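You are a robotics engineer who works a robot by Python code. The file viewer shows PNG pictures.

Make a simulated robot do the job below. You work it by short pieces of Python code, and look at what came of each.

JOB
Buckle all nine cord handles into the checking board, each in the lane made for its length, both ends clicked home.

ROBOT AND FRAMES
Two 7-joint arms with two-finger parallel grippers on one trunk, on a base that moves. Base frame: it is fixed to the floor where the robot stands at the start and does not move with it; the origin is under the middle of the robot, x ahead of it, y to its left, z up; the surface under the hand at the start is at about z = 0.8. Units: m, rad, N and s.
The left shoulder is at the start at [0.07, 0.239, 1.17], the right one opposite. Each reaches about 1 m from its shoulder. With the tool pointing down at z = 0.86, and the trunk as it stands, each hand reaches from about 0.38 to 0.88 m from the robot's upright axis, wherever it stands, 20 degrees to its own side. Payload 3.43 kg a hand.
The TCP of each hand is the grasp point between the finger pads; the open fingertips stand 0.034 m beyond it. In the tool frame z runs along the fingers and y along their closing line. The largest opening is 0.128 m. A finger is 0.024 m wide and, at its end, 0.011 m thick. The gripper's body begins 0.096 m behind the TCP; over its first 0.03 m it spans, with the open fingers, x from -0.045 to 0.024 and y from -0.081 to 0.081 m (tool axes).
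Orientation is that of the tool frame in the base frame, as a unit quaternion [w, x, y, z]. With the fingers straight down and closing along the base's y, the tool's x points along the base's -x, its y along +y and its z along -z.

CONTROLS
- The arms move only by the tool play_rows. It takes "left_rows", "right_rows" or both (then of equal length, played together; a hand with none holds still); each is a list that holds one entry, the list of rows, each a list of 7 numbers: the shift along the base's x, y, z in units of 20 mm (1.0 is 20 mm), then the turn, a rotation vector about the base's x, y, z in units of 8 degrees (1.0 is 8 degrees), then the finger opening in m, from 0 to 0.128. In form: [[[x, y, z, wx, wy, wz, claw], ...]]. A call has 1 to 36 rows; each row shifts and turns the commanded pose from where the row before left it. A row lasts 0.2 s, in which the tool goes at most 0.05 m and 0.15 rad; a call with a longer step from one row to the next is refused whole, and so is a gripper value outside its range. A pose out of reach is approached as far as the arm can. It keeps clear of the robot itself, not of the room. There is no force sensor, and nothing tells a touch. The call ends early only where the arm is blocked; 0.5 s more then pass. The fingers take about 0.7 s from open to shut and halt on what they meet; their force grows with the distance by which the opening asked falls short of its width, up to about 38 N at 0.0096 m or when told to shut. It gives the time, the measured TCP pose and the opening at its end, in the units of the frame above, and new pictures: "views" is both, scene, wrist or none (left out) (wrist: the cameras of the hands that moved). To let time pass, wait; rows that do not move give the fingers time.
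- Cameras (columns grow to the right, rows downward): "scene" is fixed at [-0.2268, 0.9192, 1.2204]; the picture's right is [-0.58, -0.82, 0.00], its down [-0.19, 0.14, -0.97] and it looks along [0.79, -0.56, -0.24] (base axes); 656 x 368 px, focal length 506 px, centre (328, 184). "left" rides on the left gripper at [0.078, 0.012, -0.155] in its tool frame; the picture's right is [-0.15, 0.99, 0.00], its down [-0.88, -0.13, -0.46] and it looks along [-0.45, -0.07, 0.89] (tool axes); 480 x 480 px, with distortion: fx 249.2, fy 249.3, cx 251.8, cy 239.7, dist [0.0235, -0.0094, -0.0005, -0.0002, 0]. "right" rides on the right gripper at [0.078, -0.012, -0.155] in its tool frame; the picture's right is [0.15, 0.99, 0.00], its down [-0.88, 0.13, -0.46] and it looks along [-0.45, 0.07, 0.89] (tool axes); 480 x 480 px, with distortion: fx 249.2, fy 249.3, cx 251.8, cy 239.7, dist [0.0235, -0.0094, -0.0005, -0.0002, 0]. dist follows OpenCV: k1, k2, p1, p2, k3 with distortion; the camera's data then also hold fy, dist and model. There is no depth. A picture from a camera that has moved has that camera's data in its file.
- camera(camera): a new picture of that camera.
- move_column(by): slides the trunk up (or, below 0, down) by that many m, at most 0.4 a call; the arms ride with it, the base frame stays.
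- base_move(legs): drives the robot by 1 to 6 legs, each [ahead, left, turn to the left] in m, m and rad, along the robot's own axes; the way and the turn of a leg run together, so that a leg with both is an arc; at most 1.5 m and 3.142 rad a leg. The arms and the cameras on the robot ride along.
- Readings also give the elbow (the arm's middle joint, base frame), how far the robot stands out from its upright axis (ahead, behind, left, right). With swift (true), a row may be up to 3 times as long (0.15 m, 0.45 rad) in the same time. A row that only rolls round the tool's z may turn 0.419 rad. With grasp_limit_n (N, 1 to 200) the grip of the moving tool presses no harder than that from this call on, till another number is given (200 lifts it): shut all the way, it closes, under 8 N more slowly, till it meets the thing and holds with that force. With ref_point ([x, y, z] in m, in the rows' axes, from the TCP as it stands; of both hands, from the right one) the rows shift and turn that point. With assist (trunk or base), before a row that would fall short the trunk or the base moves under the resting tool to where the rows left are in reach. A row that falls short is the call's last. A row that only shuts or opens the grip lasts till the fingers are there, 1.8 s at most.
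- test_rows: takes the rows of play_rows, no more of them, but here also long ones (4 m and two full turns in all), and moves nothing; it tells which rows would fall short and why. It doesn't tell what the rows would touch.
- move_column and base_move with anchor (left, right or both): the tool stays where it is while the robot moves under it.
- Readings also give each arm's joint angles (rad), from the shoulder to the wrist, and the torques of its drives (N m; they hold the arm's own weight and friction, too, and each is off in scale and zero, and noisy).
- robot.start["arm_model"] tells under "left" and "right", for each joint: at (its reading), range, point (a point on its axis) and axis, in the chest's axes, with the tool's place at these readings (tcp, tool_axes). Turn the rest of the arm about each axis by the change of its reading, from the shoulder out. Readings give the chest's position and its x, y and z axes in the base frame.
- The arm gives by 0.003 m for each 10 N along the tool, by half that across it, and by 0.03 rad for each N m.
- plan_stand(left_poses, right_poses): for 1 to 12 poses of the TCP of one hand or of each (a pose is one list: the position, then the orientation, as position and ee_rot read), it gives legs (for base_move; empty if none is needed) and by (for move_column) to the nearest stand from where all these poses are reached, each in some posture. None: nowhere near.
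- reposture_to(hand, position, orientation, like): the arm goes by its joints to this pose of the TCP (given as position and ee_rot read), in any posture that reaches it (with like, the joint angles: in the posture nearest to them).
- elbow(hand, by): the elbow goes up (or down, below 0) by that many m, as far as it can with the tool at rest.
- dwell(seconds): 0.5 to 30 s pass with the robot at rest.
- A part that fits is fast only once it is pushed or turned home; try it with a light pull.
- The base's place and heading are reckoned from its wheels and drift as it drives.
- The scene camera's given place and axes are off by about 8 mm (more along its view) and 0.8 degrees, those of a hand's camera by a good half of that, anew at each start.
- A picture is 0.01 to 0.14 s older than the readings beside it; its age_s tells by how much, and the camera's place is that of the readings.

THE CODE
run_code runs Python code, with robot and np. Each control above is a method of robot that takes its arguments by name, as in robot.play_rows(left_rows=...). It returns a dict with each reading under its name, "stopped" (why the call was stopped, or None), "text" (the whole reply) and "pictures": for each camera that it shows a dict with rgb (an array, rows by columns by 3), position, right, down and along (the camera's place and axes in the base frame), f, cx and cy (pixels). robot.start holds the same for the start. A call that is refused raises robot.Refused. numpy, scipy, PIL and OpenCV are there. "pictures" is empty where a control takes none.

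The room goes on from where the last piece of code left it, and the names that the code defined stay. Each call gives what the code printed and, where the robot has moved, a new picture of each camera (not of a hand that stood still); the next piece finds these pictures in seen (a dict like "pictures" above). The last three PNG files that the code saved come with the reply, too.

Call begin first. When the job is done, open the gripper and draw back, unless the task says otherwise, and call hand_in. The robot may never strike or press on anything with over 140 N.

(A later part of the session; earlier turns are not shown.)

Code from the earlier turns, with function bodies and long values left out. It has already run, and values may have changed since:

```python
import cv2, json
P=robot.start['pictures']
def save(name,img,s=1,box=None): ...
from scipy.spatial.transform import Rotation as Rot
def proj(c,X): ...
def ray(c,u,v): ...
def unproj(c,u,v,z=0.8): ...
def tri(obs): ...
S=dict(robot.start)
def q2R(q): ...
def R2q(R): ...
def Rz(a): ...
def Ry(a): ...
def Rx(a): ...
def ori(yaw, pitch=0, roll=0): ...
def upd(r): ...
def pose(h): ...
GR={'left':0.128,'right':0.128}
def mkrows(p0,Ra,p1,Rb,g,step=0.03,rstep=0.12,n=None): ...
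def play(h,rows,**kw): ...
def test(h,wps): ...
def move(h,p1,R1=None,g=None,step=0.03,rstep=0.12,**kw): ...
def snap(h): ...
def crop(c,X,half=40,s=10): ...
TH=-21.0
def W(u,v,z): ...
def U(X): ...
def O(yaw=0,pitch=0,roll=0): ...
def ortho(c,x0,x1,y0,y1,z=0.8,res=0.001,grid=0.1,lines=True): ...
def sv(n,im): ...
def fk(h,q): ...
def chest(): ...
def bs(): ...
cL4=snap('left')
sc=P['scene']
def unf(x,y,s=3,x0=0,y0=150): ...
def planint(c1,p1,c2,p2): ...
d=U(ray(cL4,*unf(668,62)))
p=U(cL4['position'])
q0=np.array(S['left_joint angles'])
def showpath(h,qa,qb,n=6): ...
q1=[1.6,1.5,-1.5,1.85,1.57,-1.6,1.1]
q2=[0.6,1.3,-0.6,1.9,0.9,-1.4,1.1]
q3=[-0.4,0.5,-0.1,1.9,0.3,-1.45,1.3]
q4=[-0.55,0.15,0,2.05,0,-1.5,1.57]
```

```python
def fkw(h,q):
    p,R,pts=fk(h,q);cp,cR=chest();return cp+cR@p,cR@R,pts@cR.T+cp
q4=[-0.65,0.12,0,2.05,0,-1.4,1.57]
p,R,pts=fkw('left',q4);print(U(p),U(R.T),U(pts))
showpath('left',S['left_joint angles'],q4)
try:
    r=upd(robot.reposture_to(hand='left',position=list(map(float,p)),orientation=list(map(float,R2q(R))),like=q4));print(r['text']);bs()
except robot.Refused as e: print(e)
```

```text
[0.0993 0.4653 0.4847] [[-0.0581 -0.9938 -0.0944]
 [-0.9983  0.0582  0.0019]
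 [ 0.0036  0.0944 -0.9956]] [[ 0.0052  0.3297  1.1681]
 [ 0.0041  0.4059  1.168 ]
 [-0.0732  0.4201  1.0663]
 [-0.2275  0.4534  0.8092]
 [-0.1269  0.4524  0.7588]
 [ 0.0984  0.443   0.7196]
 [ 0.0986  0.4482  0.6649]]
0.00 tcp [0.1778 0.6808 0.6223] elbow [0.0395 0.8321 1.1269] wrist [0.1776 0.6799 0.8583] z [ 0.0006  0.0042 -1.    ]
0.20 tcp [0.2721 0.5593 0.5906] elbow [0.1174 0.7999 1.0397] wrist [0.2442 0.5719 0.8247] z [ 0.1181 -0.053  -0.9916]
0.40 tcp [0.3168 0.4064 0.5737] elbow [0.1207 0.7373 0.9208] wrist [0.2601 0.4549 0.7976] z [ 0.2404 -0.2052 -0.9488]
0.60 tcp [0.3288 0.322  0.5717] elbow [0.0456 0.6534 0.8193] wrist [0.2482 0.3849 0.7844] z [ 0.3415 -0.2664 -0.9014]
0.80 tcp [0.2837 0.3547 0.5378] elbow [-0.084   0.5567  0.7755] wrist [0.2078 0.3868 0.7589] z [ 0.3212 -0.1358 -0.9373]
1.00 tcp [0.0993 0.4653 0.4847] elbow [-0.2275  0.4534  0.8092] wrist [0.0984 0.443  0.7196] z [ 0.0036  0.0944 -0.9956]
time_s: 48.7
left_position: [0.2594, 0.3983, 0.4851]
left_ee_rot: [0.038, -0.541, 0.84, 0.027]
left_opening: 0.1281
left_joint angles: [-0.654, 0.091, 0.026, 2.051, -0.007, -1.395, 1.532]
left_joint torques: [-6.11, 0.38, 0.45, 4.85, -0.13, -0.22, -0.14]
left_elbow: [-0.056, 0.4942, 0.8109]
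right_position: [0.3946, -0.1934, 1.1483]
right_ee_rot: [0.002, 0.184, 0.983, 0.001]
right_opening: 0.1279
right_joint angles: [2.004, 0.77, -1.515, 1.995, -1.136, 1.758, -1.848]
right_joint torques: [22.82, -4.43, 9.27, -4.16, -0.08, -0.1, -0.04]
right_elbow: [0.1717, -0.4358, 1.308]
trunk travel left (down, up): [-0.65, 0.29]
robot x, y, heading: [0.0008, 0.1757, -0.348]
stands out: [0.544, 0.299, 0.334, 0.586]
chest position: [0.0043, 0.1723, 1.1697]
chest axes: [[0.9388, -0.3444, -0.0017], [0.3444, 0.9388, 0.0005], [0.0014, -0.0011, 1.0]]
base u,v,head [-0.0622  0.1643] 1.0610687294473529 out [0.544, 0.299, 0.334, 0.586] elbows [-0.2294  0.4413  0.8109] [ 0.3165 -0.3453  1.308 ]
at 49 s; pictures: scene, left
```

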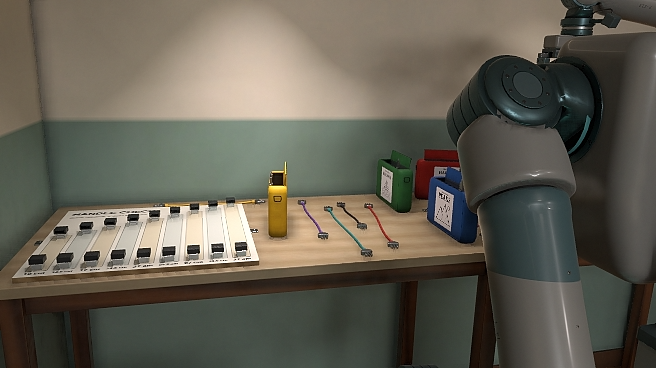

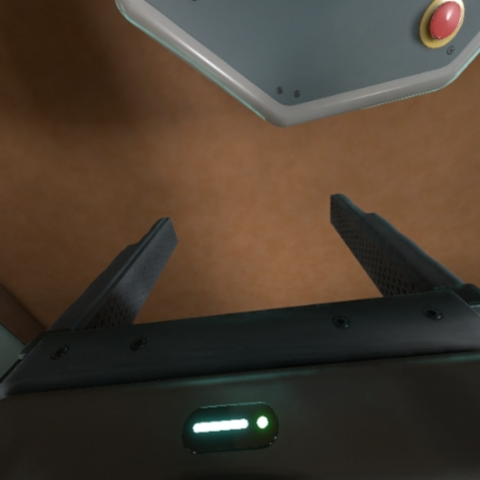

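```python
def goto(u,v,head,**kw):
    x,y,h=S['robot x, y, heading']
    d=W(u,v,0)-[x,y,0]; d=Rz(-np.degrees(h))@d
    dh=np.radians(head+TH)-h
    legs=[]
    if np.linalg.norm(d)>0.004: legs.append([float(d[0]),float(d[1]),0.0])
    if abs(dh)>0.01: legs.append([0.0,0.0,float(dh)])
    r=upd(robot.base_move(legs=legs,**kw))
    if r['stopped']:print('STOPPED',r['stopped'])
    bs();return r
goto(0.04,0.70,15)
H='right'
print(U(pose(H)[0]))
print(test(H,[(W(0.62,0.88,1.05),O(0))]))
r=move(H,W(0.62,0.80,1.12),O(0))
r=move(H,W(0.62,0.88,1.05),O(0));bs();print(S['right_joint angles'])
c=snap(H)
sv('a',ortho(c,0.40,1.0,0.5,1.25,0.812,0.0006))
```

```text
base u,v,head [0.0478 0.6963] 14.926647371613274 out [0.543, 0.299, 0.335, 0.586] elbows [-0.1837  0.9264  0.8127] [0.5376 0.294  1.3141]
[0.5791 0.6242 1.1486]
every row is in reach
move err [-0.0018  0.0002 -0.0015] [-0.3172  0.1754  0.0212]
move err [ 0.0024 -0.0002  0.0032] [ 0.1545  0.2045 -0.0915]
base u,v,head [0.0478 0.6963] 14.926647371613274 out [0.653, 0.299, 0.336, 0.355] elbows [-0.1845  0.9247  0.8131] [0.5881 0.5454 1.2823]
[1.843, 0.192, -1.644, 1.504, -1.302, 1.567, -1.58]
at 56 s; pictures: scene, right, left, a.png
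```

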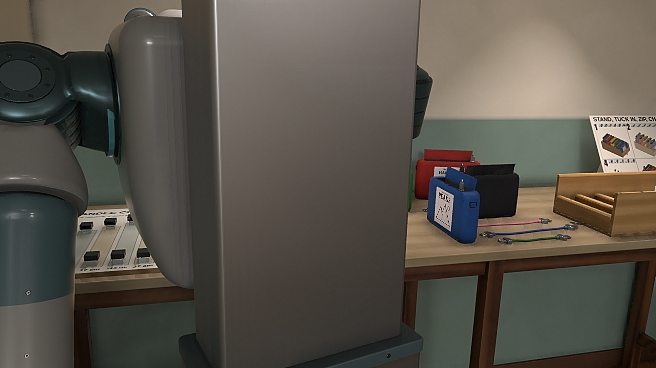

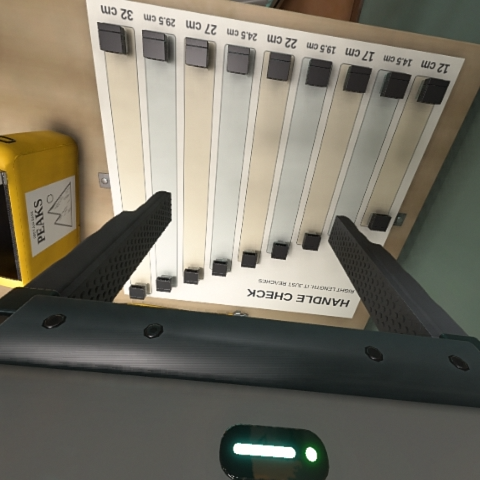

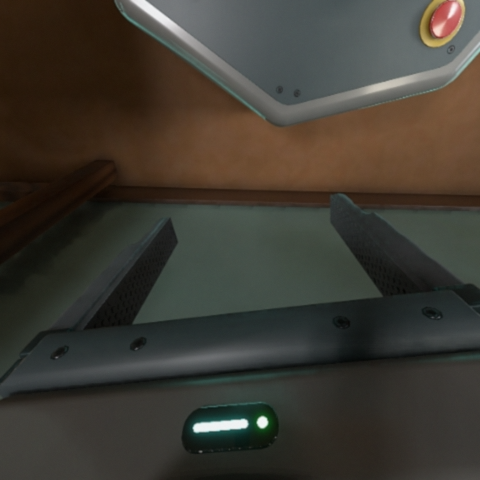

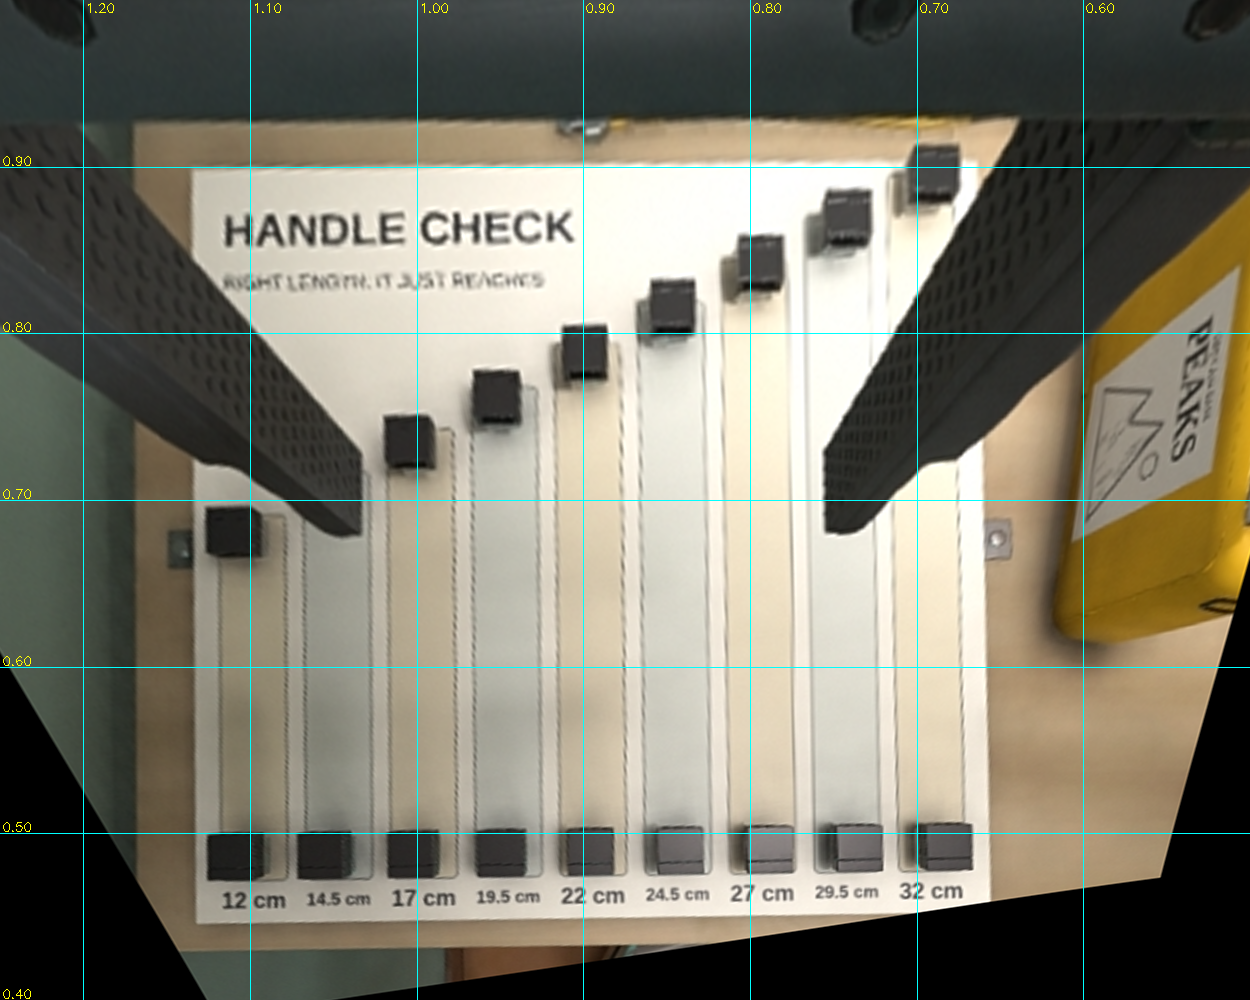

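```python
CAL=[c]
views=[((0.52,0.80,0.93),(0,0,0)),((0.52,0.98,0.93),(0,0,0)),((0.52,0.92,0.93),(40,0,0)),((0.52,0.88,0.93),(-45,0,0)),((0.53,0.88,0.95),(-85,0,0)),
((0.55,0.88,1.0),(0,25,0)),((0.55,0.92,1.0),(0,5,18)),((0.55,0.86,1.0),(0,5,-18)),((0.60,0.9,1.0),(0,-12,0)),((0.70,0.92,1.0),(0,10,0)),((0.76,0.95,0.94),(0,10,0)),((0.68,0.9,1.0),(30,10,0)),((0.68,0.93,1.0),(-35,10,0))]
for p,o in views:
    t=test(H,[(W(*p),O(*o))])
    if 'every row' not in t: print(p,o,t);continue
    move(H,W(*p),O(*o));robot.dwell(seconds=0.5);CAL.append(snap(H));print(p,o,U(S['right_elbow']),S['right_joint angles'])
th=[cv2.resize(k['rgb'][:340],(360,255)) for k in CAL]
while len(th)%5:th.append(th[0]*0)
sv('a',np.vstack([np.hstack(th[i:i+5]) for i in range(0,len(th),5)]))
```

```text
move err [-0.0006  0.0017 -0.0013] [ 0.0292 -0.4717  0.0212]
(0.52, 0.8, 0.93) (0, 0, 0) [0.5973 0.4802 1.2271] [1.717, 0.346, -1.759, 2.039, -1.518, 1.384, -1.204]
(0.52, 0.98, 0.93) (0, 0, 0) [0.5709 0.6445 1.2119] [1.689, -0.056, -1.717, 1.525, -1.443, 1.428, -1.318]
(0.52, 0.92, 0.93) (40, 0, 0) [0.5889 0.5894 1.2111] [1.688, 0.084, -1.705, 1.724, -1.478, 1.429, -1.953]
(0.52, 0.88, 0.93) (-45, 0, 0) [0.5951 0.5537 1.2306] [1.728, 0.169, -1.754, 1.833, -1.461, 1.382, -0.454]
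(0.53, 0.88, 0.95) (-85, 0, 0) [0.5935 0.549  1.2472] [1.766, 0.171, -1.765, 1.806, -1.417, 1.374, 0.206]
(0.55, 0.88, 1.0) (0, 25, 0) [0.5695 0.5755 1.3158] [1.934, 0.101, -1.826, 1.981, -1.7, 1.456, -1.002]
(0.55, 0.92, 1.0) (0, 5, 18) [0.5953 0.5177 1.2534] [1.773, 0.257, -1.663, 1.885, -1.583, 1.204, -1.241]
(0.55, 0.86, 1.0) (0, 5, -18) [0.5683 0.6024 1.2931] [1.883, 0.042, -1.806, 1.639, -1.279, 1.662, -1.346]
(0.6, 0.9, 1.0) (0, -12, 0) [0.5916 0.5639 1.2387] [1.74, 0.145, -1.658, 1.401, -1.194, 1.552, -1.632]
move err [ 0.0021 -0.0016  0.0002] [0.0993 0.0674 0.1906]
(0.7, 0.92, 1.0) (0, 10, 0) [0.5837 0.5896 1.2634] [1.799, 0.082, -1.77, 1.297, -1.477, 1.44, -1.682]
move err [-0.0004  0.0019 -0.0016] [ 0.0067  0.0845 -0.0437]
(0.76, 0.95, 0.94) (0, 10, 0) [0.5764 0.6429 1.2088] [1.676, -0.044, -1.798, 0.951, -1.517, 1.386, -1.885]
move err [-0.0011 -0.0026  0.0014] [ 0.049  -0.2393 -0.131 ]
(0.68, 0.9, 1.0) (30, 10, 0) [0.5956 0.5414 1.2556] [1.789, 0.197, -1.726, 1.485, -1.503, 1.384, -2.121]
move err [0.0003 0.0024 0.001 ] [-0.019   0.0201  0.2449]
(0.68, 0.93, 1.0) (-35, 10, 0) [0.5713 0.6252 1.2664] [1.82, -0.007, -1.806, 1.227, -1.412, 1.522, -1.073]
at 87 s; pictures: scene, right, a.png
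```

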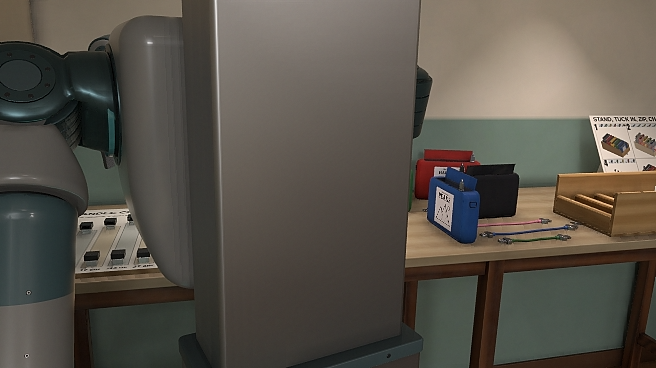

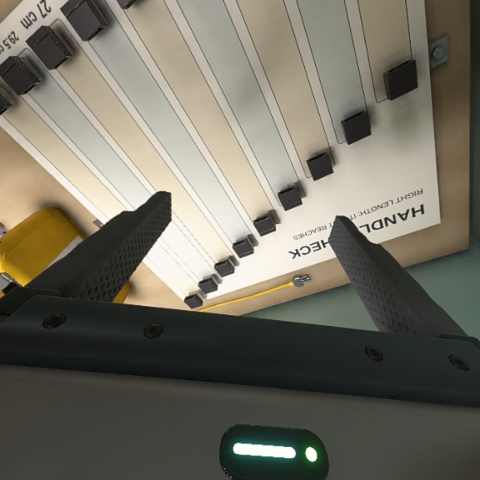

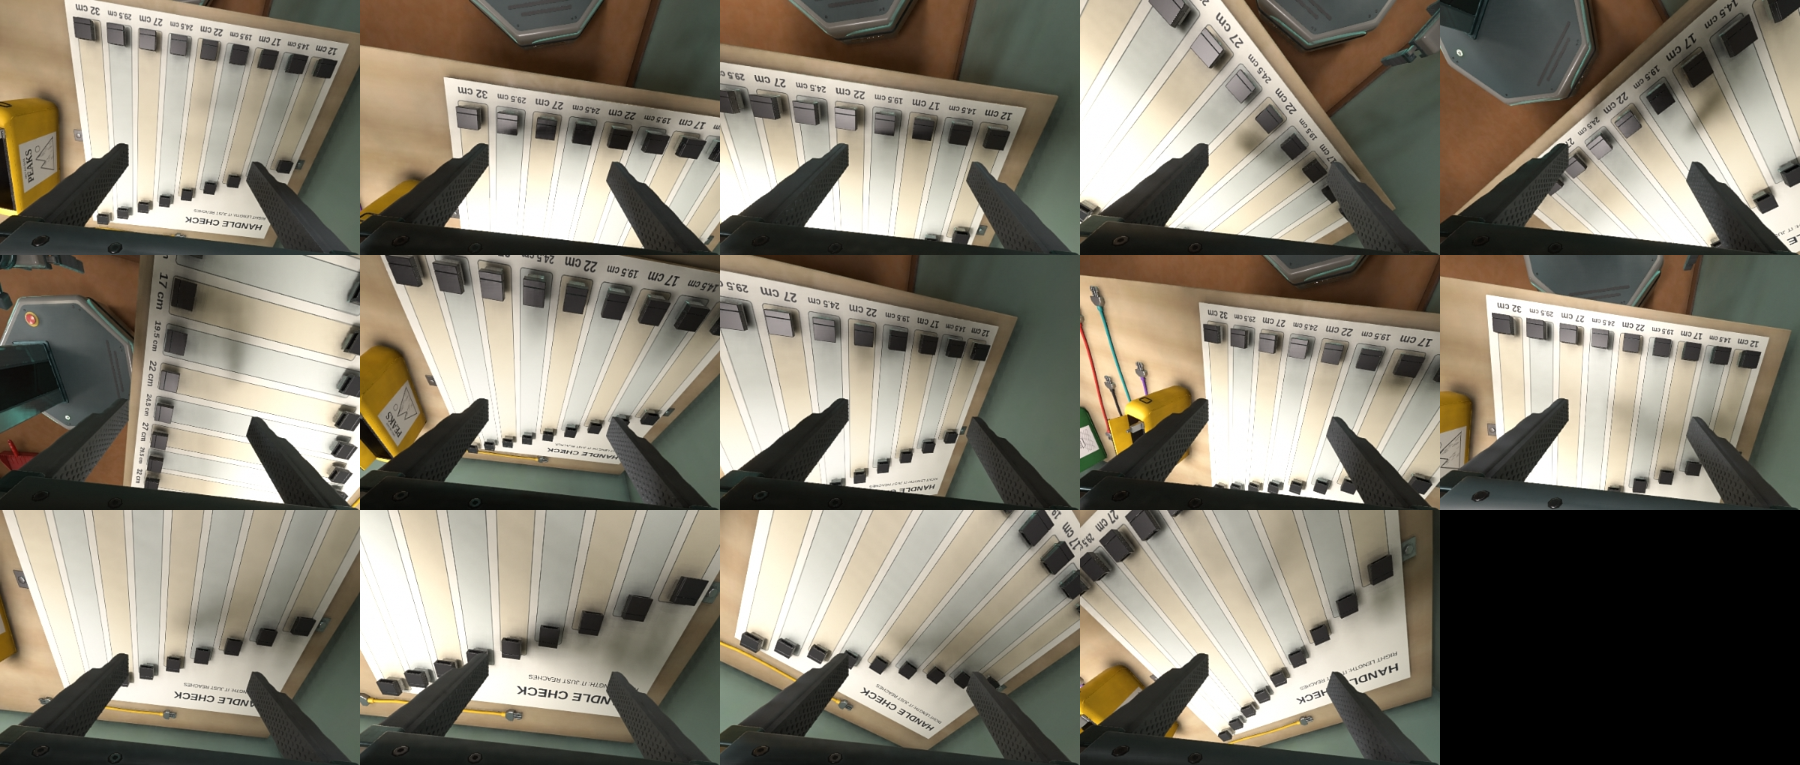

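```python
from scipy.optimize import least_squares
def gray(im): return cv2.cvtColor(im,cv2.COLOR_RGB2GRAY).astype(np.float32)
def patch(c,X,hu,hv,res=0.0005,Rp=None,col=False):
    # X world centre; plane axes from Rp (columns u,v)
    if Rp is None:Rp=Rz(TH)
    nu=int(round(hu/res));nv=int(round(hv/res))
    a,b=np.meshgrid(-np.arange(-nu,nu+1)*res,-np.arange(-nv,nv+1)*res,indexing='ij')
    Xs=X+a[...,None]*Rp[:,0]+b[...,None]*Rp[:,1]
    uv=proj(c,Xs).astype(np.float32)
    im=cv2.remap(c['rgb'],uv[...,0],uv[...,1],cv2.INTER_CUBIC)
    return (im if col else gray(im)),uv
def match(T,I):
    r=cv2.matchTemplate(I,T,cv2.TM_CCOEFF_NORMED);i,j=np.unravel_index(r.argmax(),r.shape)
    if i in(0,r.shape[0]-1) or j in (0,r.shape[1]-1):return 0,0,0
    di=(r[i-1,j]-r[i+1,j])/(2*(r[i-1,j]-2*r[i,j]+r[i+1,j]));dj=(r[i,j-1]-r[i,j+1])/(2*(r[i,j-1]-2*r[i,j]+r[i,j+1]))
    return r[i,j],i+di-(r.shape[0]-1)/2,j+dj-(r.shape[1]-1)/2
zb=0.812
FE=[((0.4585+0.00085*k,1.098-0.0509*k),0.007,0.020) for k in range(9)]+[((0.863,v),0.014,0.022) for v in(1.095,1.055,1.02,0.975,0.93)]
OBS=[]
for fi,((u,v),hu,hv) in enumerate(FE):
    X=W(u,v,zb);T,_=patch(CAL[0],X,hu,hv)
    for ci,k in enumerate(CAL):
        I,uv=patch(k,X,hu+0.012,hv+0.012)
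        s,di,dj=match(T,I)
        Xm=W(u-di*0.0005,v-dj*0.0005,zb);px=proj(k,Xm)
        if s>0.72 and 15<px[0]<465 and 8<px[1]<310: OBS.append((ci,fi,px,s))
print(len(OBS),np.bincount([o[0] for o in OBS]),np.bincount([o[1] for o in OBS]))
def camR(c): return np.array([c['right'],c['down'],c['along']]).T
NOMR=np.mean([k['tR'].T@camR(k) for k in CAL],0);uu,_,vv=np.linalg.svd(NOMR);NOMR=uu@vv
NOMP=np.mean([k['tR'].T@(k['position']-k['tp']) for k in CAL],0);print(NOMR,NOMP)
print(np.std([k['tR'].T@(k['position']-k['tp']) for k in CAL],0))
def withcal(c,cal,dp=np.zeros(3),dr=np.zeros(3)):
    Rc=camR(c);uu,_,vv=np.linalg.svd(Rc);Rc=uu@vv
    Rt=Rc@NOMR.T;pt=c['position']-Rt@NOMP
    Rt=Rot.from_rotvec(dr).as_matrix()@Rt;pt=pt+dp
    R=Rt@Rot.from_rotvec(cal[3:6]).as_matrix()@NOMR
    k=dict(c);k['position']=pt+Rt@(NOMP+cal[:3]);k['right'],k['down'],k['along']=R.T;k['tp']=pt;k['tR']=Rt
    return k
nF=len(FE);nC=len(CAL)
def resid(x,sp=0.0005,sr=0.002):
    cal=x[:6];pts=x[6:6+2*nF].reshape(-1,2);z=x[6+2*nF];d=x[7+2*nF:].reshape(-1,6)
    cs=[withcal(CAL[i],cal,d[i,:3],d[i,3:]) for i in range(nC)]
    r=[(proj(cs[ci],[*pts[fi],z])-px)/0.2 for ci,fi,px,s in OBS]
    return np.concatenate([np.ravel(r),d[:,:3].ravel()/sp,d[:,3:].ravel()/sr,cal[:3]/0.005,cal[3:]/0.01])
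x0=np.concatenate([np.zeros(6),np.ravel([W(*f[0],0)[:2] for f in FE]),[zb],np.zeros(6*nC)])
sol=least_squares(resid,x0,loss='soft_l1',x_scale=1e-3);x=sol.x
cov=np.linalg.inv(sol.jac.T@sol.jac)
print('cal',x[:6],'sd',np.sqrt(np.diag(cov))[:6],'z',x[6+2*nF],np.sqrt(cov[6+2*nF,6+2*nF]))
print('px rms',np.sqrt(np.mean(sol.fun[:2*len(OBS)]**2))*0.2)
print(x[7+2*nF:].reshape(-1,6)*1000)
print(U(np.c_[x[6:6+2*nF].reshape(-1,2),np.zeros(nF)]))
```

```text
92 [14  7  7  5  4  7  8  8  7  9  4  4  5  3] [ 4  5 10 10  9  9  8  5  5  5  6  5  5  6]
[[ 0.1468 -0.8802 -0.4513]
 [ 0.9892  0.1306  0.067 ]
 [-0.     -0.4562  0.8899]] [ 0.0771 -0.0112 -0.1564]
[0.0009 0.0009 0.0007]
cal [-0.0014  0.0006  0.0046  0.0024 -0.0116  0.0011] sd [0.0006 0.0007 0.0011 0.002  0.0018 0.0023] z 0.8131718154404936 0.001184787053142324
px rms 0.030306260348781446
[[-0.5021  0.2924 -0.5003 -0.4953  0.4491 -0.3375]
 [ 0.8807 -0.479   0.4225  0.0954 -0.889  -0.016 ]
 [-0.3597  0.5734 -0.313   1.0345  0.2301  0.4869]
 [-0.236   0.3261  0.0274  0.7378  0.3669  0.5451]
 [ 1.5433  0.2811 -0.2014  0.3601 -1.1952 -0.0209]
 [-0.1377  0.1816  0.0755  0.34    0.393   0.1221]
 [ 0.002   0.206  -0.0768  0.8206  1.1862  2.1658]
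 [ 0.0514 -0.0215  0.5563  1.3435  0.362  -0.9686]
 [-0.1499 -0.2352  0.078  -0.7692  0.5919  0.2351]
 [ 0.2331 -1.2975 -0.1336 -4.1324 -0.8437  0.1895]
 [-0.1233 -0.0017 -0.0791  0.1502  0.5369 -0.1757]
 [-0.0496 -0.2288 -0.0777 -0.5733  0.2952 -0.2756]
 [ 0.2545 -0.0671  0.2994 -0.2087 -2.2437  0.0152]
 [-0.0984 -0.1999  0.0353 -0.2983  0.0767 -1.0878]]
[[0.4659 1.0931 0.    ]
 [0.4666 1.0433 0.    ]
 [0.4673 0.9935 0.    ]
 [0.4681 0.9436 0.    ]
 [0.4688 0.8937 0.    ]
 [0.4695 0.8437 0.    ]
 [0.4702 0.7937 0.    ]
 [0.471  0.7436 0.    ]
 [0.4717 0.6935 0.    ]
 [0.8661 1.0922 0.    ]
 [0.8661 1.0527 0.    ]
 [0.8661 1.018  0.    ]
 [0.8661 0.9734 0.    ]
 [0.8662 0.9288 0.    ]]
at 87 s; pictures: none, as the robot has not moved
```

```python
for i in range(3):
    r=robot.camera(camera='right');k=r['pictures']['right']
    print([a for a in r.keys()],k['position'],k['along'])
    r=robot.dwell(seconds=0.5);print(r['right_position'],r['right_ee_rot'],r['right_joint angles'],r['chest position'])
    p=np.array(r['right_position']);R=q2R(r['right_ee_rot']);print(R.T@(k['position']-p))
for k in CAL: print(k['tR'].T@(k['position']-k['tp']),Rot.from_matrix(k['tR'].T@camR(k)@NOMR.T).as_rotvec())
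```

```text
['stopped', 'text', 'taken', 'pictures'] [0.9012 0.7068 1.1407] [ 0.3931 -0.4584 -0.7971]
[0.9683, 0.6271, 1.0009] [0.077, 0.466, 0.881, -0.041] [1.82, -0.007, -1.805, 1.229, -1.412, 1.52, -1.073] [0.2963, 0.6347, 1.1695]
[ 0.0778 -0.0107 -0.1557]
['stopped', 'text', 'taken', 'pictures'] [0.9012 0.7067 1.1407] [ 0.3932 -0.4582 -0.7971]
[0.9683, 0.627, 1.001] [0.077, 0.466, 0.881, -0.041] [1.82, -0.007, -1.805, 1.229, -1.412, 1.52, -1.073] [0.2963, 0.6347, 1.1695]
[ 0.0778 -0.0107 -0.1556]
['stopped', 'text', 'taken', 'pictures'] [0.9013 0.7067 1.1408] [ 0.3933 -0.4582 -0.7971]
[0.9683, 0.627, 1.001] [0.077, 0.466, 0.881, -0.041] [1.82, -0.007, -1.805, 1.229, -1.412, 1.52, -1.073] [0.2963, 0.6347, 1.1695]
[ 0.0777 -0.0106 -0.1557]
[ 0.0758 -0.0114 -0.1562] [ 0.0021  0.0002 -0.0024]
[ 0.0773 -0.0107 -0.1572] [0.0019 0.0034 0.0005]
[ 0.077  -0.0119 -0.1577] [ 0.0014  0.0008 -0.0005]
[ 0.0765 -0.012  -0.1578] [0.0043 0.0022 0.0026]
[ 0.0774 -0.0114 -0.1568] [ 0.0037 -0.0007  0.0003]
[ 0.0778 -0.0098 -0.1559] [-0.0005 -0.0001  0.0008]
[ 0.0766 -0.0116 -0.156 ] [ 0.0008 -0.0031  0.0003]
[ 0.0769 -0.0098 -0.1561] [ 0.0023  0.0011 -0.0014]
[ 0.076  -0.0108 -0.1562] [-0.0013  0.0002  0.0012]
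[ 0.0782 -0.0107 -0.1568] [-0.0039 -0.001  -0.0009]
[ 0.0789 -0.0103 -0.1558] [-0.0008 -0.0042  0.0016]
[ 0.0778 -0.0133 -0.1559] [-0.005  -0.0018 -0.001 ]
[ 0.0757 -0.0119 -0.1556] [-0.0049  0.0044  0.    ]
[ 0.078  -0.0107 -0.1556] [ 0.0001 -0.0014 -0.0011]
at 89 s; pictures: scene
```

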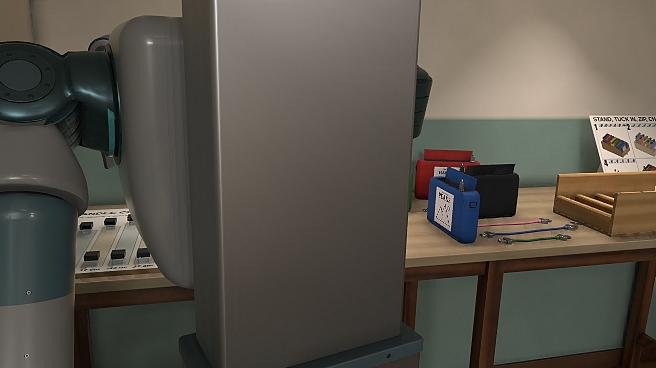

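```python
sol=least_squares(lambda x:resid(x,0.001,0.003),x,x_scale=1e-3,loss='soft_l1');x=sol.x
print(x[:6],x[6+2*nF]);d=x[7+2*nF:].reshape(-1,6)
A=[];B=[]
for i,k in enumerate(CAL):
    kk=withcal(k,x[:6],d[i,:3],d[i,3:])
    a=np.r_[d[i,:3],d[i,3:]]*1000;b=np.r_[kk['tp']-k['tp'],Rot.from_matrix(kk['tR']@k['tR'].T).as_rotvec()]*1000
    A.append(a);B.append(b);print(i,np.round(a,1),np.round(b,1))
print(np.std(A,0),np.std(B,0))
# repeatability: there and back by the same rows
move(H,W(0.55,0.88,0.95),O(0))
REP=[]
for i in range(4):
    r=play(H,[[1,0,0,0,0,0,0.128]]);r=play(H,[[-1,0,0,0,0,0,0.128]]);k=snap(H);REP.append(k)
    X=W(0.468,0.8937,0.813)
    T,_=patch(REP[0],X,0.008,0.05);k0=dict(REP[0]);k0['rgb']=k['rgb'];I,_=patch(k0,X,0.014,0.056)
    print(r['right_position'],k['position'],k['along'],np.round(match(T,I),2))
```

```text
[-0.0016  0.0005  0.004   0.0022 -0.0109  0.0013] 0.8134227738475459
0 [-0.5  0.4 -0.6 -0.8  0.3 -0.4] [ 0.5 -0.5 -0.8 -2.7  1.2  1.9]
1 [ 0.7 -0.5  0.4  0.3 -0.8 -0. ] [ 0.1 -0.1  0.9 -0.2  3.  -0.5]
2 [-0.4  0.8 -0.4  0.8  0.2  0.5] [-0.8 -0.1  0.9 -0.2  1.4  1. ]
3 [-0.4  0.5  0.   0.8  0.2  0.7] [ 0.5 -1.   1.2 -3.9  0.9 -1.9]
4 [ 1.5  0.4 -0.3  0.3 -1.1  0.2] [ 0.7  0.2  0.  -1.8  2.1 -0.1]
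5 [-0.2  0.3  0.1  0.1  0.5  0.1] [ 1.3  0.5 -0.3 -0.2 -0.  -0.7]
6 [ 0.1  0.2 -0.   0.6  1.1  2. ] [ 0.8 -0.7  0.2 -1.  -1.5  1.4]
7 [ 0.1  0.1  0.6  1.8  0.4 -1.3] [ 0.6  1.1  0.6 -0.2  1.9  0.2]
8 [-0.3 -0.3  0.1 -0.7  0.5  0.4] [ 0.9 -0.4 -0.2  0.6 -0.1 -0.7]
9 [ 0.2 -1.4 -0.2 -3.6 -0.3  0. ] [-0.   0.1  0.5 -0.2 -2.7  0.1]
10 [-0.2 -0.  -0.1  0.2  0.4 -0.4] [-0.8  1.1 -0.5 -0.3 -3.9 -1.8]
11 [-0.  -0.3 -0.2 -0.5  0.3 -0.1] [-0.9 -1.4 -0.5  3.2 -3.1  1.8]
12 [ 0.3 -0.1  0.5 -0.1 -1.6  0.1] [ 1.3  0.1 -0.3  4.   3.5  1. ]
13 [-0.3 -0.3  0.1 -0.2  0.1 -1.1] [-0.1  0.4 -0.7 -1.5 -0.4 -0.1]
[0.5173 0.511  0.3277 1.1911 0.6981 0.7581] [0.7093 0.6923 0.6279 1.9727 2.2027 1.1565]
[0.8293, 0.6232, 0.951] [0.7532 0.6412 1.1078] [ 0.4458 -0.1022 -0.8892] [ 1. -0. -0.]
[0.8295, 0.6238, 0.9483] [0.7525 0.6422 1.105 ] [ 0.4484 -0.1004 -0.8882] [0.95 0.31 0.59]
[0.8298, 0.6234, 0.9509] [0.7518 0.6406 1.1054] [ 0.4471 -0.0979 -0.8891] [ 0.96 -0.42 -1.01]
[0.8308, 0.6232, 0.9499] [0.7526 0.6396 1.1049] [ 0.4474 -0.1004 -0.8888] [ 0.96  0.41 -0.83]
at 97 s; pictures: scene, right
```

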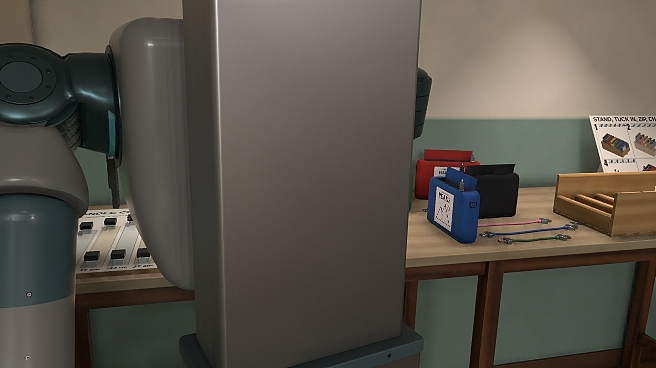

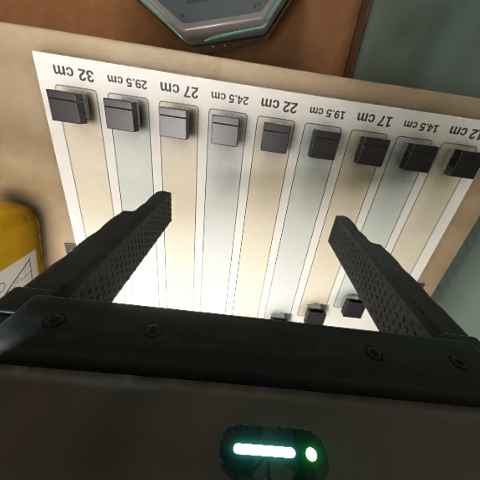

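```python
CALR=x[:6].copy()
CC=[withcal(k,CALR,d[i,:3],d[i,3:]) for i,k in enumerate(CAL)]
BR=Rz(TH+0.83);BP=W(0.51,0.8943,0.8134)   # board frame: a along lanes, b left, z up from the print
def Bw(p): return BP+np.asarray(p)@BR.T
def wB(X): return (np.asarray(X)-BP)@BR
# gripper mask (open)
def gmask(open_):
    m=np.ones((480,480),np.uint8)
    cv2.fillPoly(m,[np.array([[0,280],[480,325],[480,480],[0,480]])],0)
    if open_>0.1:
        cv2.fillPoly(m,[np.array([[10,292],[120,208],[158,186],[176,188],[177,226],[115,310]])],0)
        cv2.fillPoly(m,[np.array([[324,240],[333,210],[348,212],[385,240],[470,335],[375,335]])],0)
    return m
def bortho(c,a0,a1,b0,b1,z=0,res=0.0005,mask=None):
    xs=a1-np.arange(int(round((a1-a0)/res))+1)*res;ys=b1-np.arange(int(round((b1-b0)/res))+1)*res
    X=Bw(np.stack(list(np.meshgrid(xs,ys,indexing='ij'))+[np.full((len(xs),len(ys)),z)],-1))
    uv=proj(c,X).astype(np.float32)
    im=cv2.remap(c['rgb'],uv[...,0],uv[...,1],cv2.INTER_CUBIC)
    if mask is None:return im
    return im,cv2.remap(mask,uv[...,0],uv[...,1],cv2.INTER_NEAREST),X
acc=0;ws=0
for k in CC:
    im,m,X=bortho(k,-0.07,0.42,-0.26,0.26,0,0.0004,gmask(0.128))
    dv=X-k['position'];dist=np.linalg.norm(dv,axis=-1);w=m*(np.abs(dv[...,2])/dist**3)**2
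    acc=acc+im*w[...,None];ws=ws+w
TEX=np.clip(acc/(ws[...,None]+1e-9),0,255).astype(np.uint8)
sv('a',TEX)
g=gray(TEX);row=g[int((0.42-0.13)/0.0004):int((0.42-0.03)/0.0004)].mean(0)
from scipy.signal import find_peaks
hp=cv2.GaussianBlur(row[None],(0,0),6)[0]-row
pk,_=find_peaks(hp,height=8,distance=10)
print([round(0.26-0.0004*(p+(hp[p-1]-hp[p+1])/(2*(hp[p-1]-2*hp[p]+hp[p+1]))),4) for p in pk])
```

```text
[np.float64(0.2346), np.float64(0.2181), np.float64(0.1794), np.float64(0.1683), np.float64(0.1295), np.float64(0.1184), np.float64(0.0795), np.float64(0.0685), np.float64(0.0296), np.float64(0.0186), np.float64(-0.0203), np.float64(-0.0313), np.float64(-0.0703), np.float64(-0.0812), np.float64(-0.1203), np.float64(-0.1312), np.float64(-0.1702), np.float64(-0.1812), np.float64(-0.2202), np.float64(-0.2364)]
at 97 s; pictures: a.png
```

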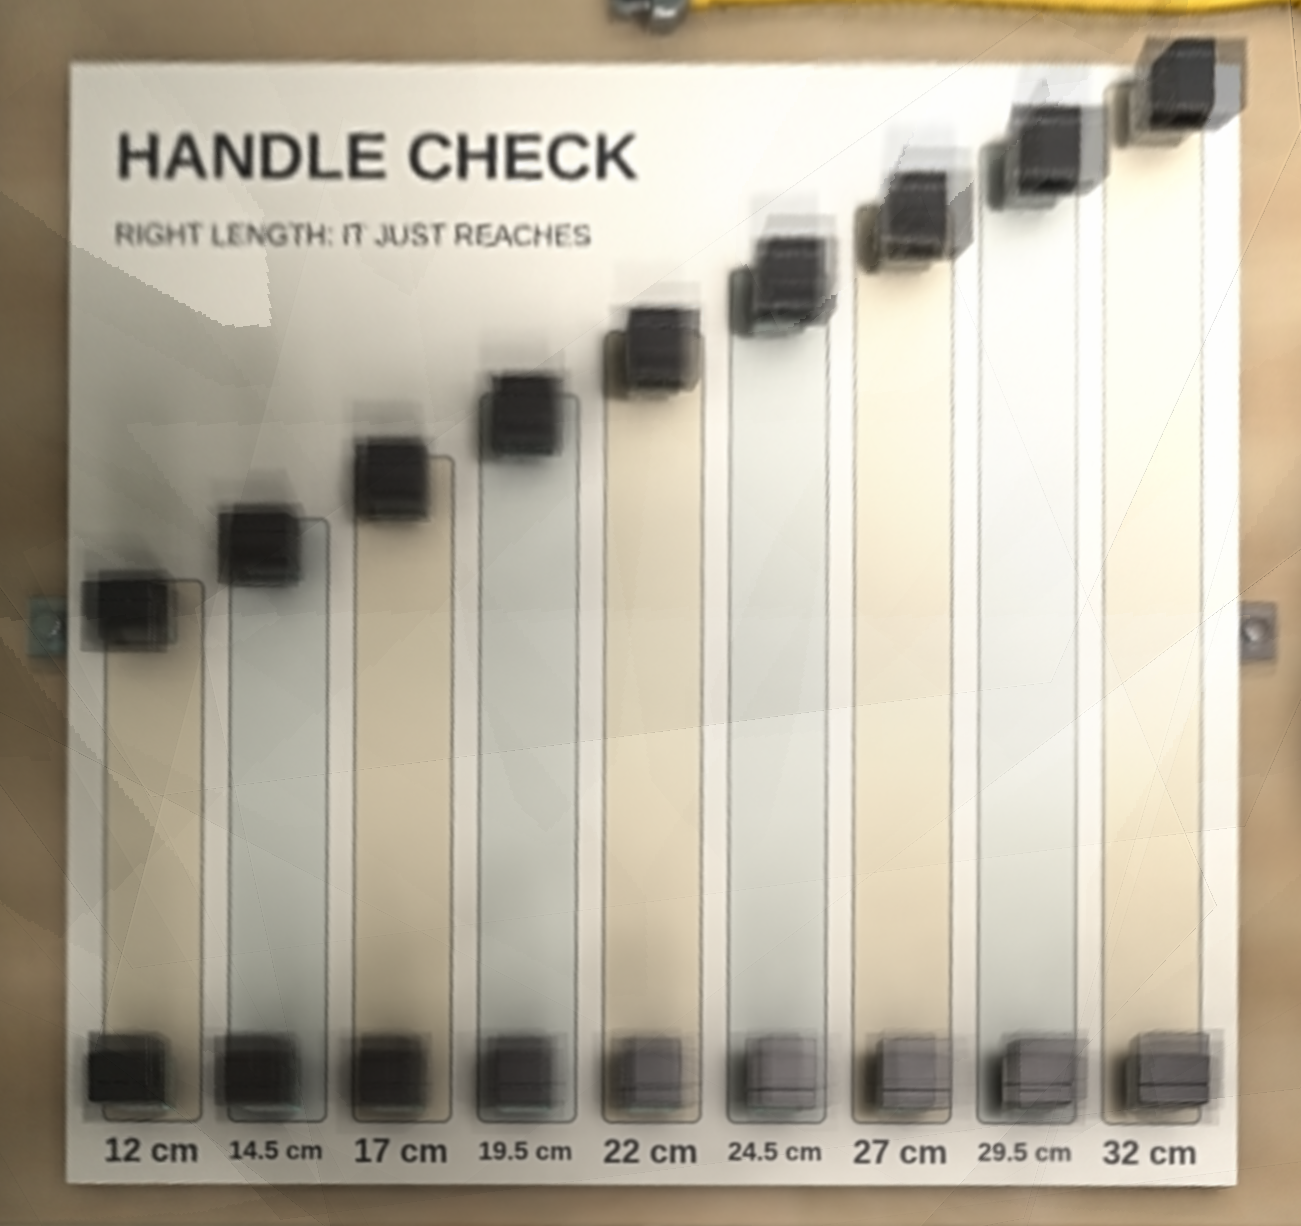

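```python
CMD={}
def seed(h):
    p,R=pose(h);CMD[h]=[p.copy(),R.copy()]
HIST=[]
def cmove(p1,R1=None,g=None,step=0.03,rstep=0.12,h='right',n=None,hold=0,**kw):
    p,R=CMD[h]
    if R1 is None:R1=R
    if g is not None:GR[h]=g
    rows=mkrows(p,R,p1,R1,GR[h],step,rstep,n)+[[0,0,0,0,0,0,GR[h]]]*hold
    r=play(h,rows,**kw)
    CMD[h]=[np.array(p1,float),R1.copy()]
    p2,R2=pose(h);e=p2-p1;er=Rot.from_matrix(R2@R1.T).as_rotvec()
    HIST.append(np.r_[e,er])
    if np.linalg.norm(e)>0.004 or np.linalg.norm(er)>0.02 or r['stopped']: print('track err',e,np.degrees(er),r['stopped'])
    return r
def ctest(wps,h='right'):
    p,R=CMD[h];rows=[]
    for p1,R1 in wps:
        rows+=mkrows(p,R,p1,R1,GR[h],n=1);p,R=np.asarray(p1),R1
    return robot.test_rows(**{h+'_rows':[rows]})['text']
seed(H);CMD[H][0]=np.array([0.8298,0.6233,0.9503])
def OB(yaw=0,pitch=0,roll=0): return BR@ori(yaw,pitch,roll)
print(ctest([(Bw([0.24,0.05,0.12]),OB(0,55)),(Bw([0.26,0.05,0.075]),OB(0,55))]))
cmove(Bw([0.24,0.05,0.13]),OB(0,55));cmove(Bw([0.27,0.05,0.075]),OB(0,55),hold=1);k1=snap(H);bs()
save('a.png',k1['rgb'][::-1,::-1],4,(40,200,440,440))
print(np.array(HIST))
```

```text
every row is in reach
base u,v,head [0.0478 0.6963] 14.926647371613274 out [0.823, 0.299, 0.336, 0.303] elbows [-0.1848  0.9261  0.8097] [0.567 0.657 1.203]
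[[-0.0008 -0.0007 -0.0015 -0.0043  0.0043  0.0003]
 [-0.001   0.0027 -0.0008 -0.0043  0.0043  0.0003]]
at 100 s; pictures: scene, right, a.png
```

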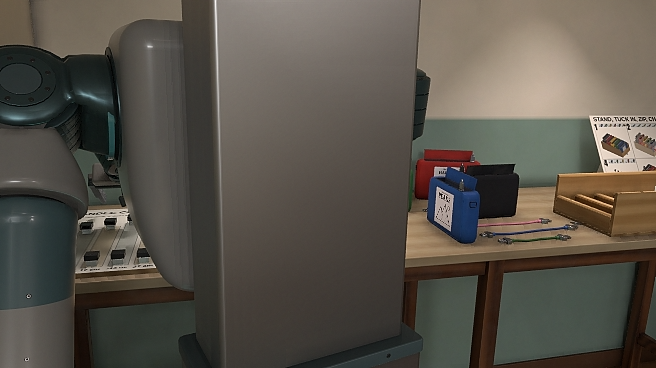

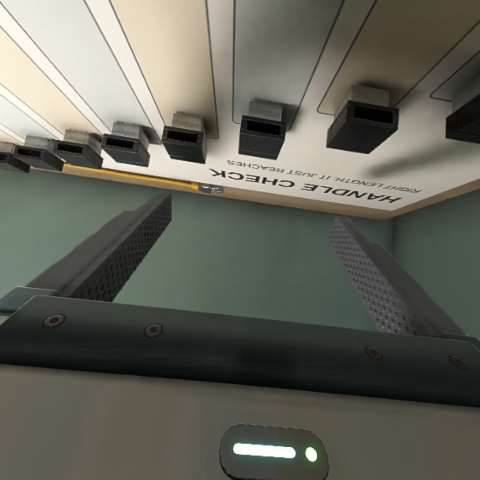

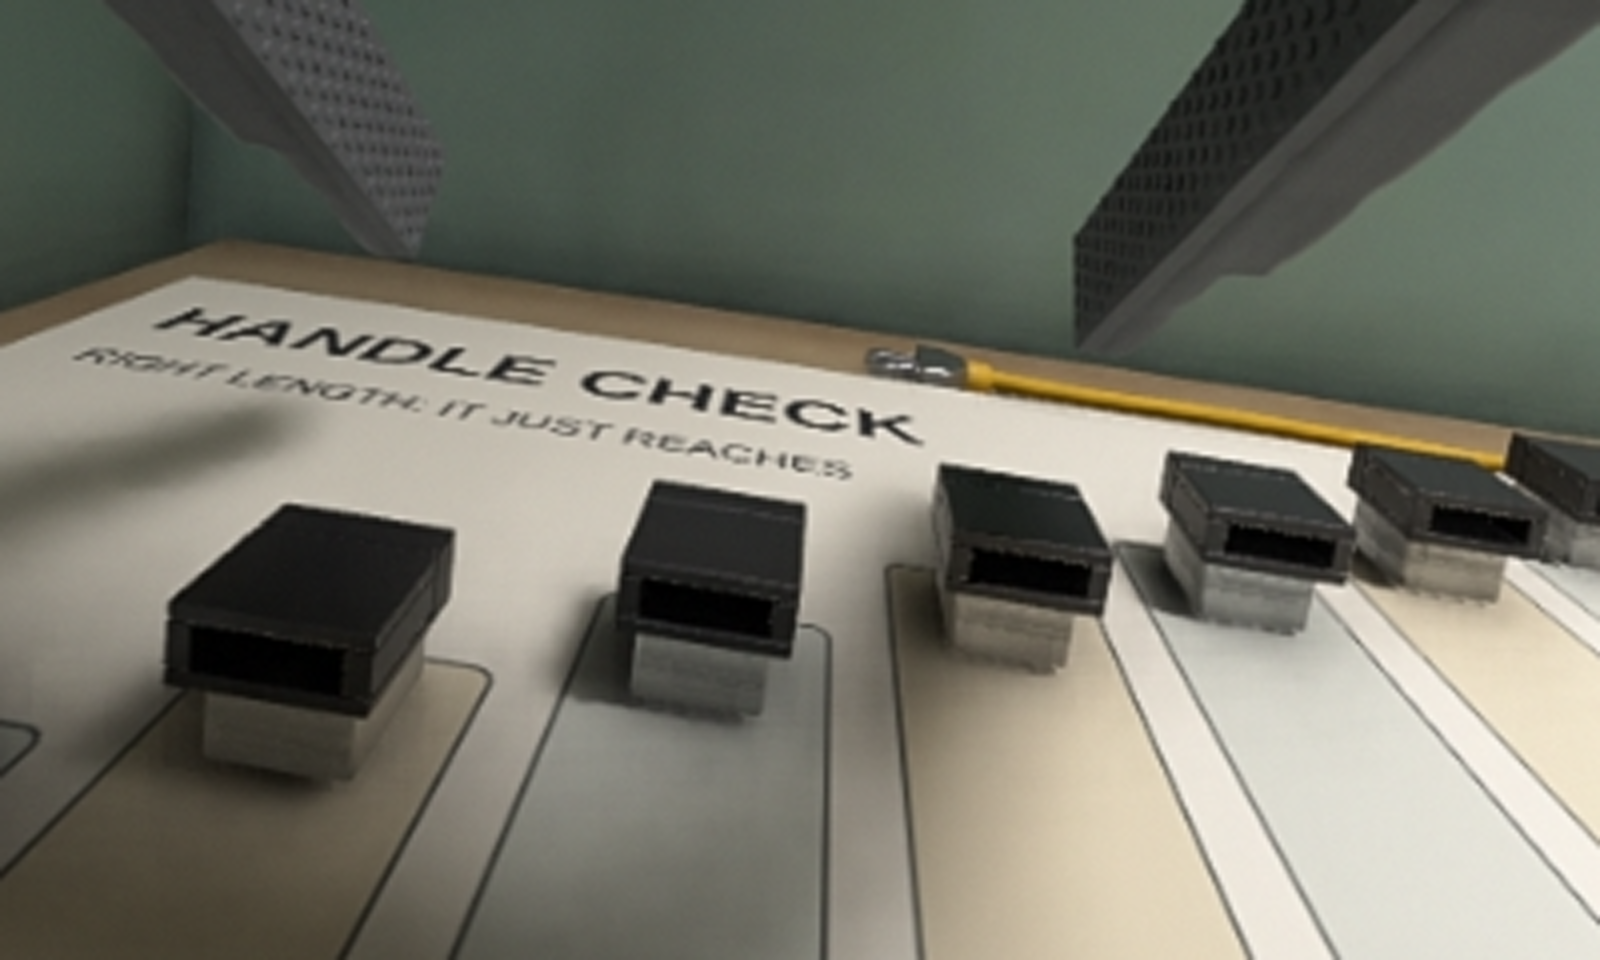

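```python
cmove(Bw([0.315,0.05,0.075]),OB(0,55),hold=1);k2=snap(H)
cmove(Bw([0.33,0.02,0.070]),OB(0,50),hold=1);k3=snap(H)
cmove(Bw([0.25,0.05,0.15]),OB(0,20),hold=1);k4=snap(H)
# --- tracker
BR=Rz(TH+0.65);BP=W(0.51,0.8934,0.8134)
LEN=[0.12+0.025*i for i in range(9)]
LB=[0.2-0.05*i for i in range(9)]
def bil(g,uv): 
    sh=uv.shape[:-1];u=uv.reshape(-1,uv.shape[-2],2).astype(np.float32)
    return cv2.remap(g,u[...,0],u[...,1],cv2.INTER_CUBIC,borderMode=cv2.BORDER_REPLICATE).reshape(sh)
def inmask(m,uv):
    u=np.round(uv).astype(int);ok=(u[...,0]>2)&(u[...,0]<477)&(u[...,1]>2)&(u[...,1]<477)
    return ok&(m[np.clip(u[...,1],0,479),np.clip(u[...,0],0,479)]>0)
def linemeas(k,m,rng=0.003):
    pts=np.array([(a,LB[i]+s*0.01945,0) for i in range(9) for s in(-1,1) for a in np.arange(0.012,LEN[i]+0.035,0.007)])
    uv=proj(k,Bw(pts));dist=np.linalg.norm(Bw(pts)-k['position'],axis=1)
    ok=inmask(m,uv)&(dist<0.42)&((Bw(pts)-k['position'])@k['along']>0.03);pts=pts[ok]
    if len(pts)==0:return np.zeros((0,3)),np.zeros((0,2))
    g=gray(k['rgb']);offs=np.arange(-rng-0.002,rng+0.00201,0.0002)
    prof=0
    for da in np.linspace(-0.003,0.003,7):
        prof=prof+bil(g,proj(k,Bw(pts[:,None,:]+np.stack([offs*0+da,offs,offs*0],-1)[None])))/7
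    rid=(prof[:,:-20]+prof[:,20:])/2-prof[:,10:-10];both=np.minimum(prof[:,:-20],prof[:,20:])-prof[:,10:-10]
    j=np.clip(rid.argmax(1),1,rid.shape[1]-2);i=np.arange(len(j))
    sub=(rid[i,j-1]-rid[i,j+1])/(2*(rid[i,j-1]-2*rid[i,j]+rid[i,j+1])-1e-9)
    o=offs[10:-10][j]+np.clip(sub,-1,1)*0.0002
    col=bil(k['rgb'].max(2).astype(np.float32)-k['rgb'].min(2),proj(k,Bw(pts+np.outer(o,[0,1,0])))[None])[0]
    good=(both[i,j]>5)&(np.abs(o)<rng-0.0002)&(col<70)
    pm=pts+np.outer(o,[0,1,0])
    return pts[good],proj(k,Bw(pm))[good]
def perturb(k,d):
    R=Rot.from_rotvec(d[3:]).as_matrix();q=dict(k)
    q['tp']=k['tp']+d[:3];q['tR']=R@k['tR'];q['position']=q['tp']+R@(k['position']-k['tp'])
    for a in('right','down','along'):q[a]=R@k[a]
    return q
def lineres(k,pts,px):
    p=proj(k,Bw(pts));t=proj(k,Bw(pts+[0.001,0,0]))-p;t/=np.linalg.norm(t,axis=1)[:,None]
    return (px-p)[:,0]*t[:,1]-(px-p)[:,1]*t[:,0]
def track0(k0,m,sp=0.001,sr=0.003):
    d=np.zeros(6)
    for rng in(0.004,0.002):
        pts,px=linemeas(perturb(k0,d),m,rng)
        f=lambda d:np.r_[lineres(perturb(k0,d),pts,px)/0.3,d[:3]/sp,d[3:]/sr]
        s=least_squares(f,d,loss='cauchy',x_scale=1e-3);d=s.x
    return perturb(k0,d),d,len(pts),np.median(np.abs(s.fun[:-6]))*0.3
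for k in CAL+[k1,k2,k3,k4]:
    kk,d_,n,e=track0(withcal(k,CALR),gmask(0.128));print(np.round(BR.T@d_[:3]*1000,2),np.round(BR.T@d_[3:]*1000,1),n,round(e,3))
save('a.png',k2['rgb'][::-1,::-1],4,(40,240,440,480))
save('b.png',k3['rgb'][::-1,::-1],4,(40,240,440,480))
```

```text
[ 0.   -0.21 -0.04] [-0.3  0.8  0.6] 251 0.08
[ 0.08 -0.73  0.66] [ 1.3 -0.7  1. ] 261 0.065
[-0.02  0.47  0.09] [ 0.5 -0.2  1.3] 292 0.078
[ 0.   -0.16  0.45] [1.8 1.2 1. ] 368 0.057
[-0.05  0.63  0.01] [ 0.3 -1.9 -0.7] 346 0.043
[-0.   -0.05  0.61] [-0.2  0.3 -1.4] 400 0.081
[ 0.   -0.22  0.24] [1.1 0.6 2.4] 434 0.063
[ 0.01 -0.3   1.08] [ 2.1  0.8 -1. ] 352 0.081
[ 0.11 -0.85  0.79] [-0.  -1.5  1. ] 347 0.068
[ 0.36 -1.47  0.27] [-3.3 -0.9 -0. ] 434 0.09
[ 0.   -0.27  0.69] [ 0.2 -0.3 -0.4] 444 0.065
[ 0.   -0.15  0.23] [-2.3 -1.   0.1] 282 0.067
[ 0.02 -0.48  1.11] [ 0.8 -3.9  0.3] 490 0.04
[ 0.02 -0.47  0.64] [ 0.7 -1.8 -1.5] 402 0.042
[-0.02  0.44  0.93] [2.4 0.8 0.8] 90 0.102
[ 0.   -0.23  0.09] [ 2.7  0.2 -0.6] 24 0.086
[ 0.   -0.24 -0.29] [2.6 0.7 0.3] 27 0.083
[-0.    0.24  0.92] [0.3 0.3 0.5] 239 0.071
at 104 s; pictures: scene, right, a.png, b.png
```

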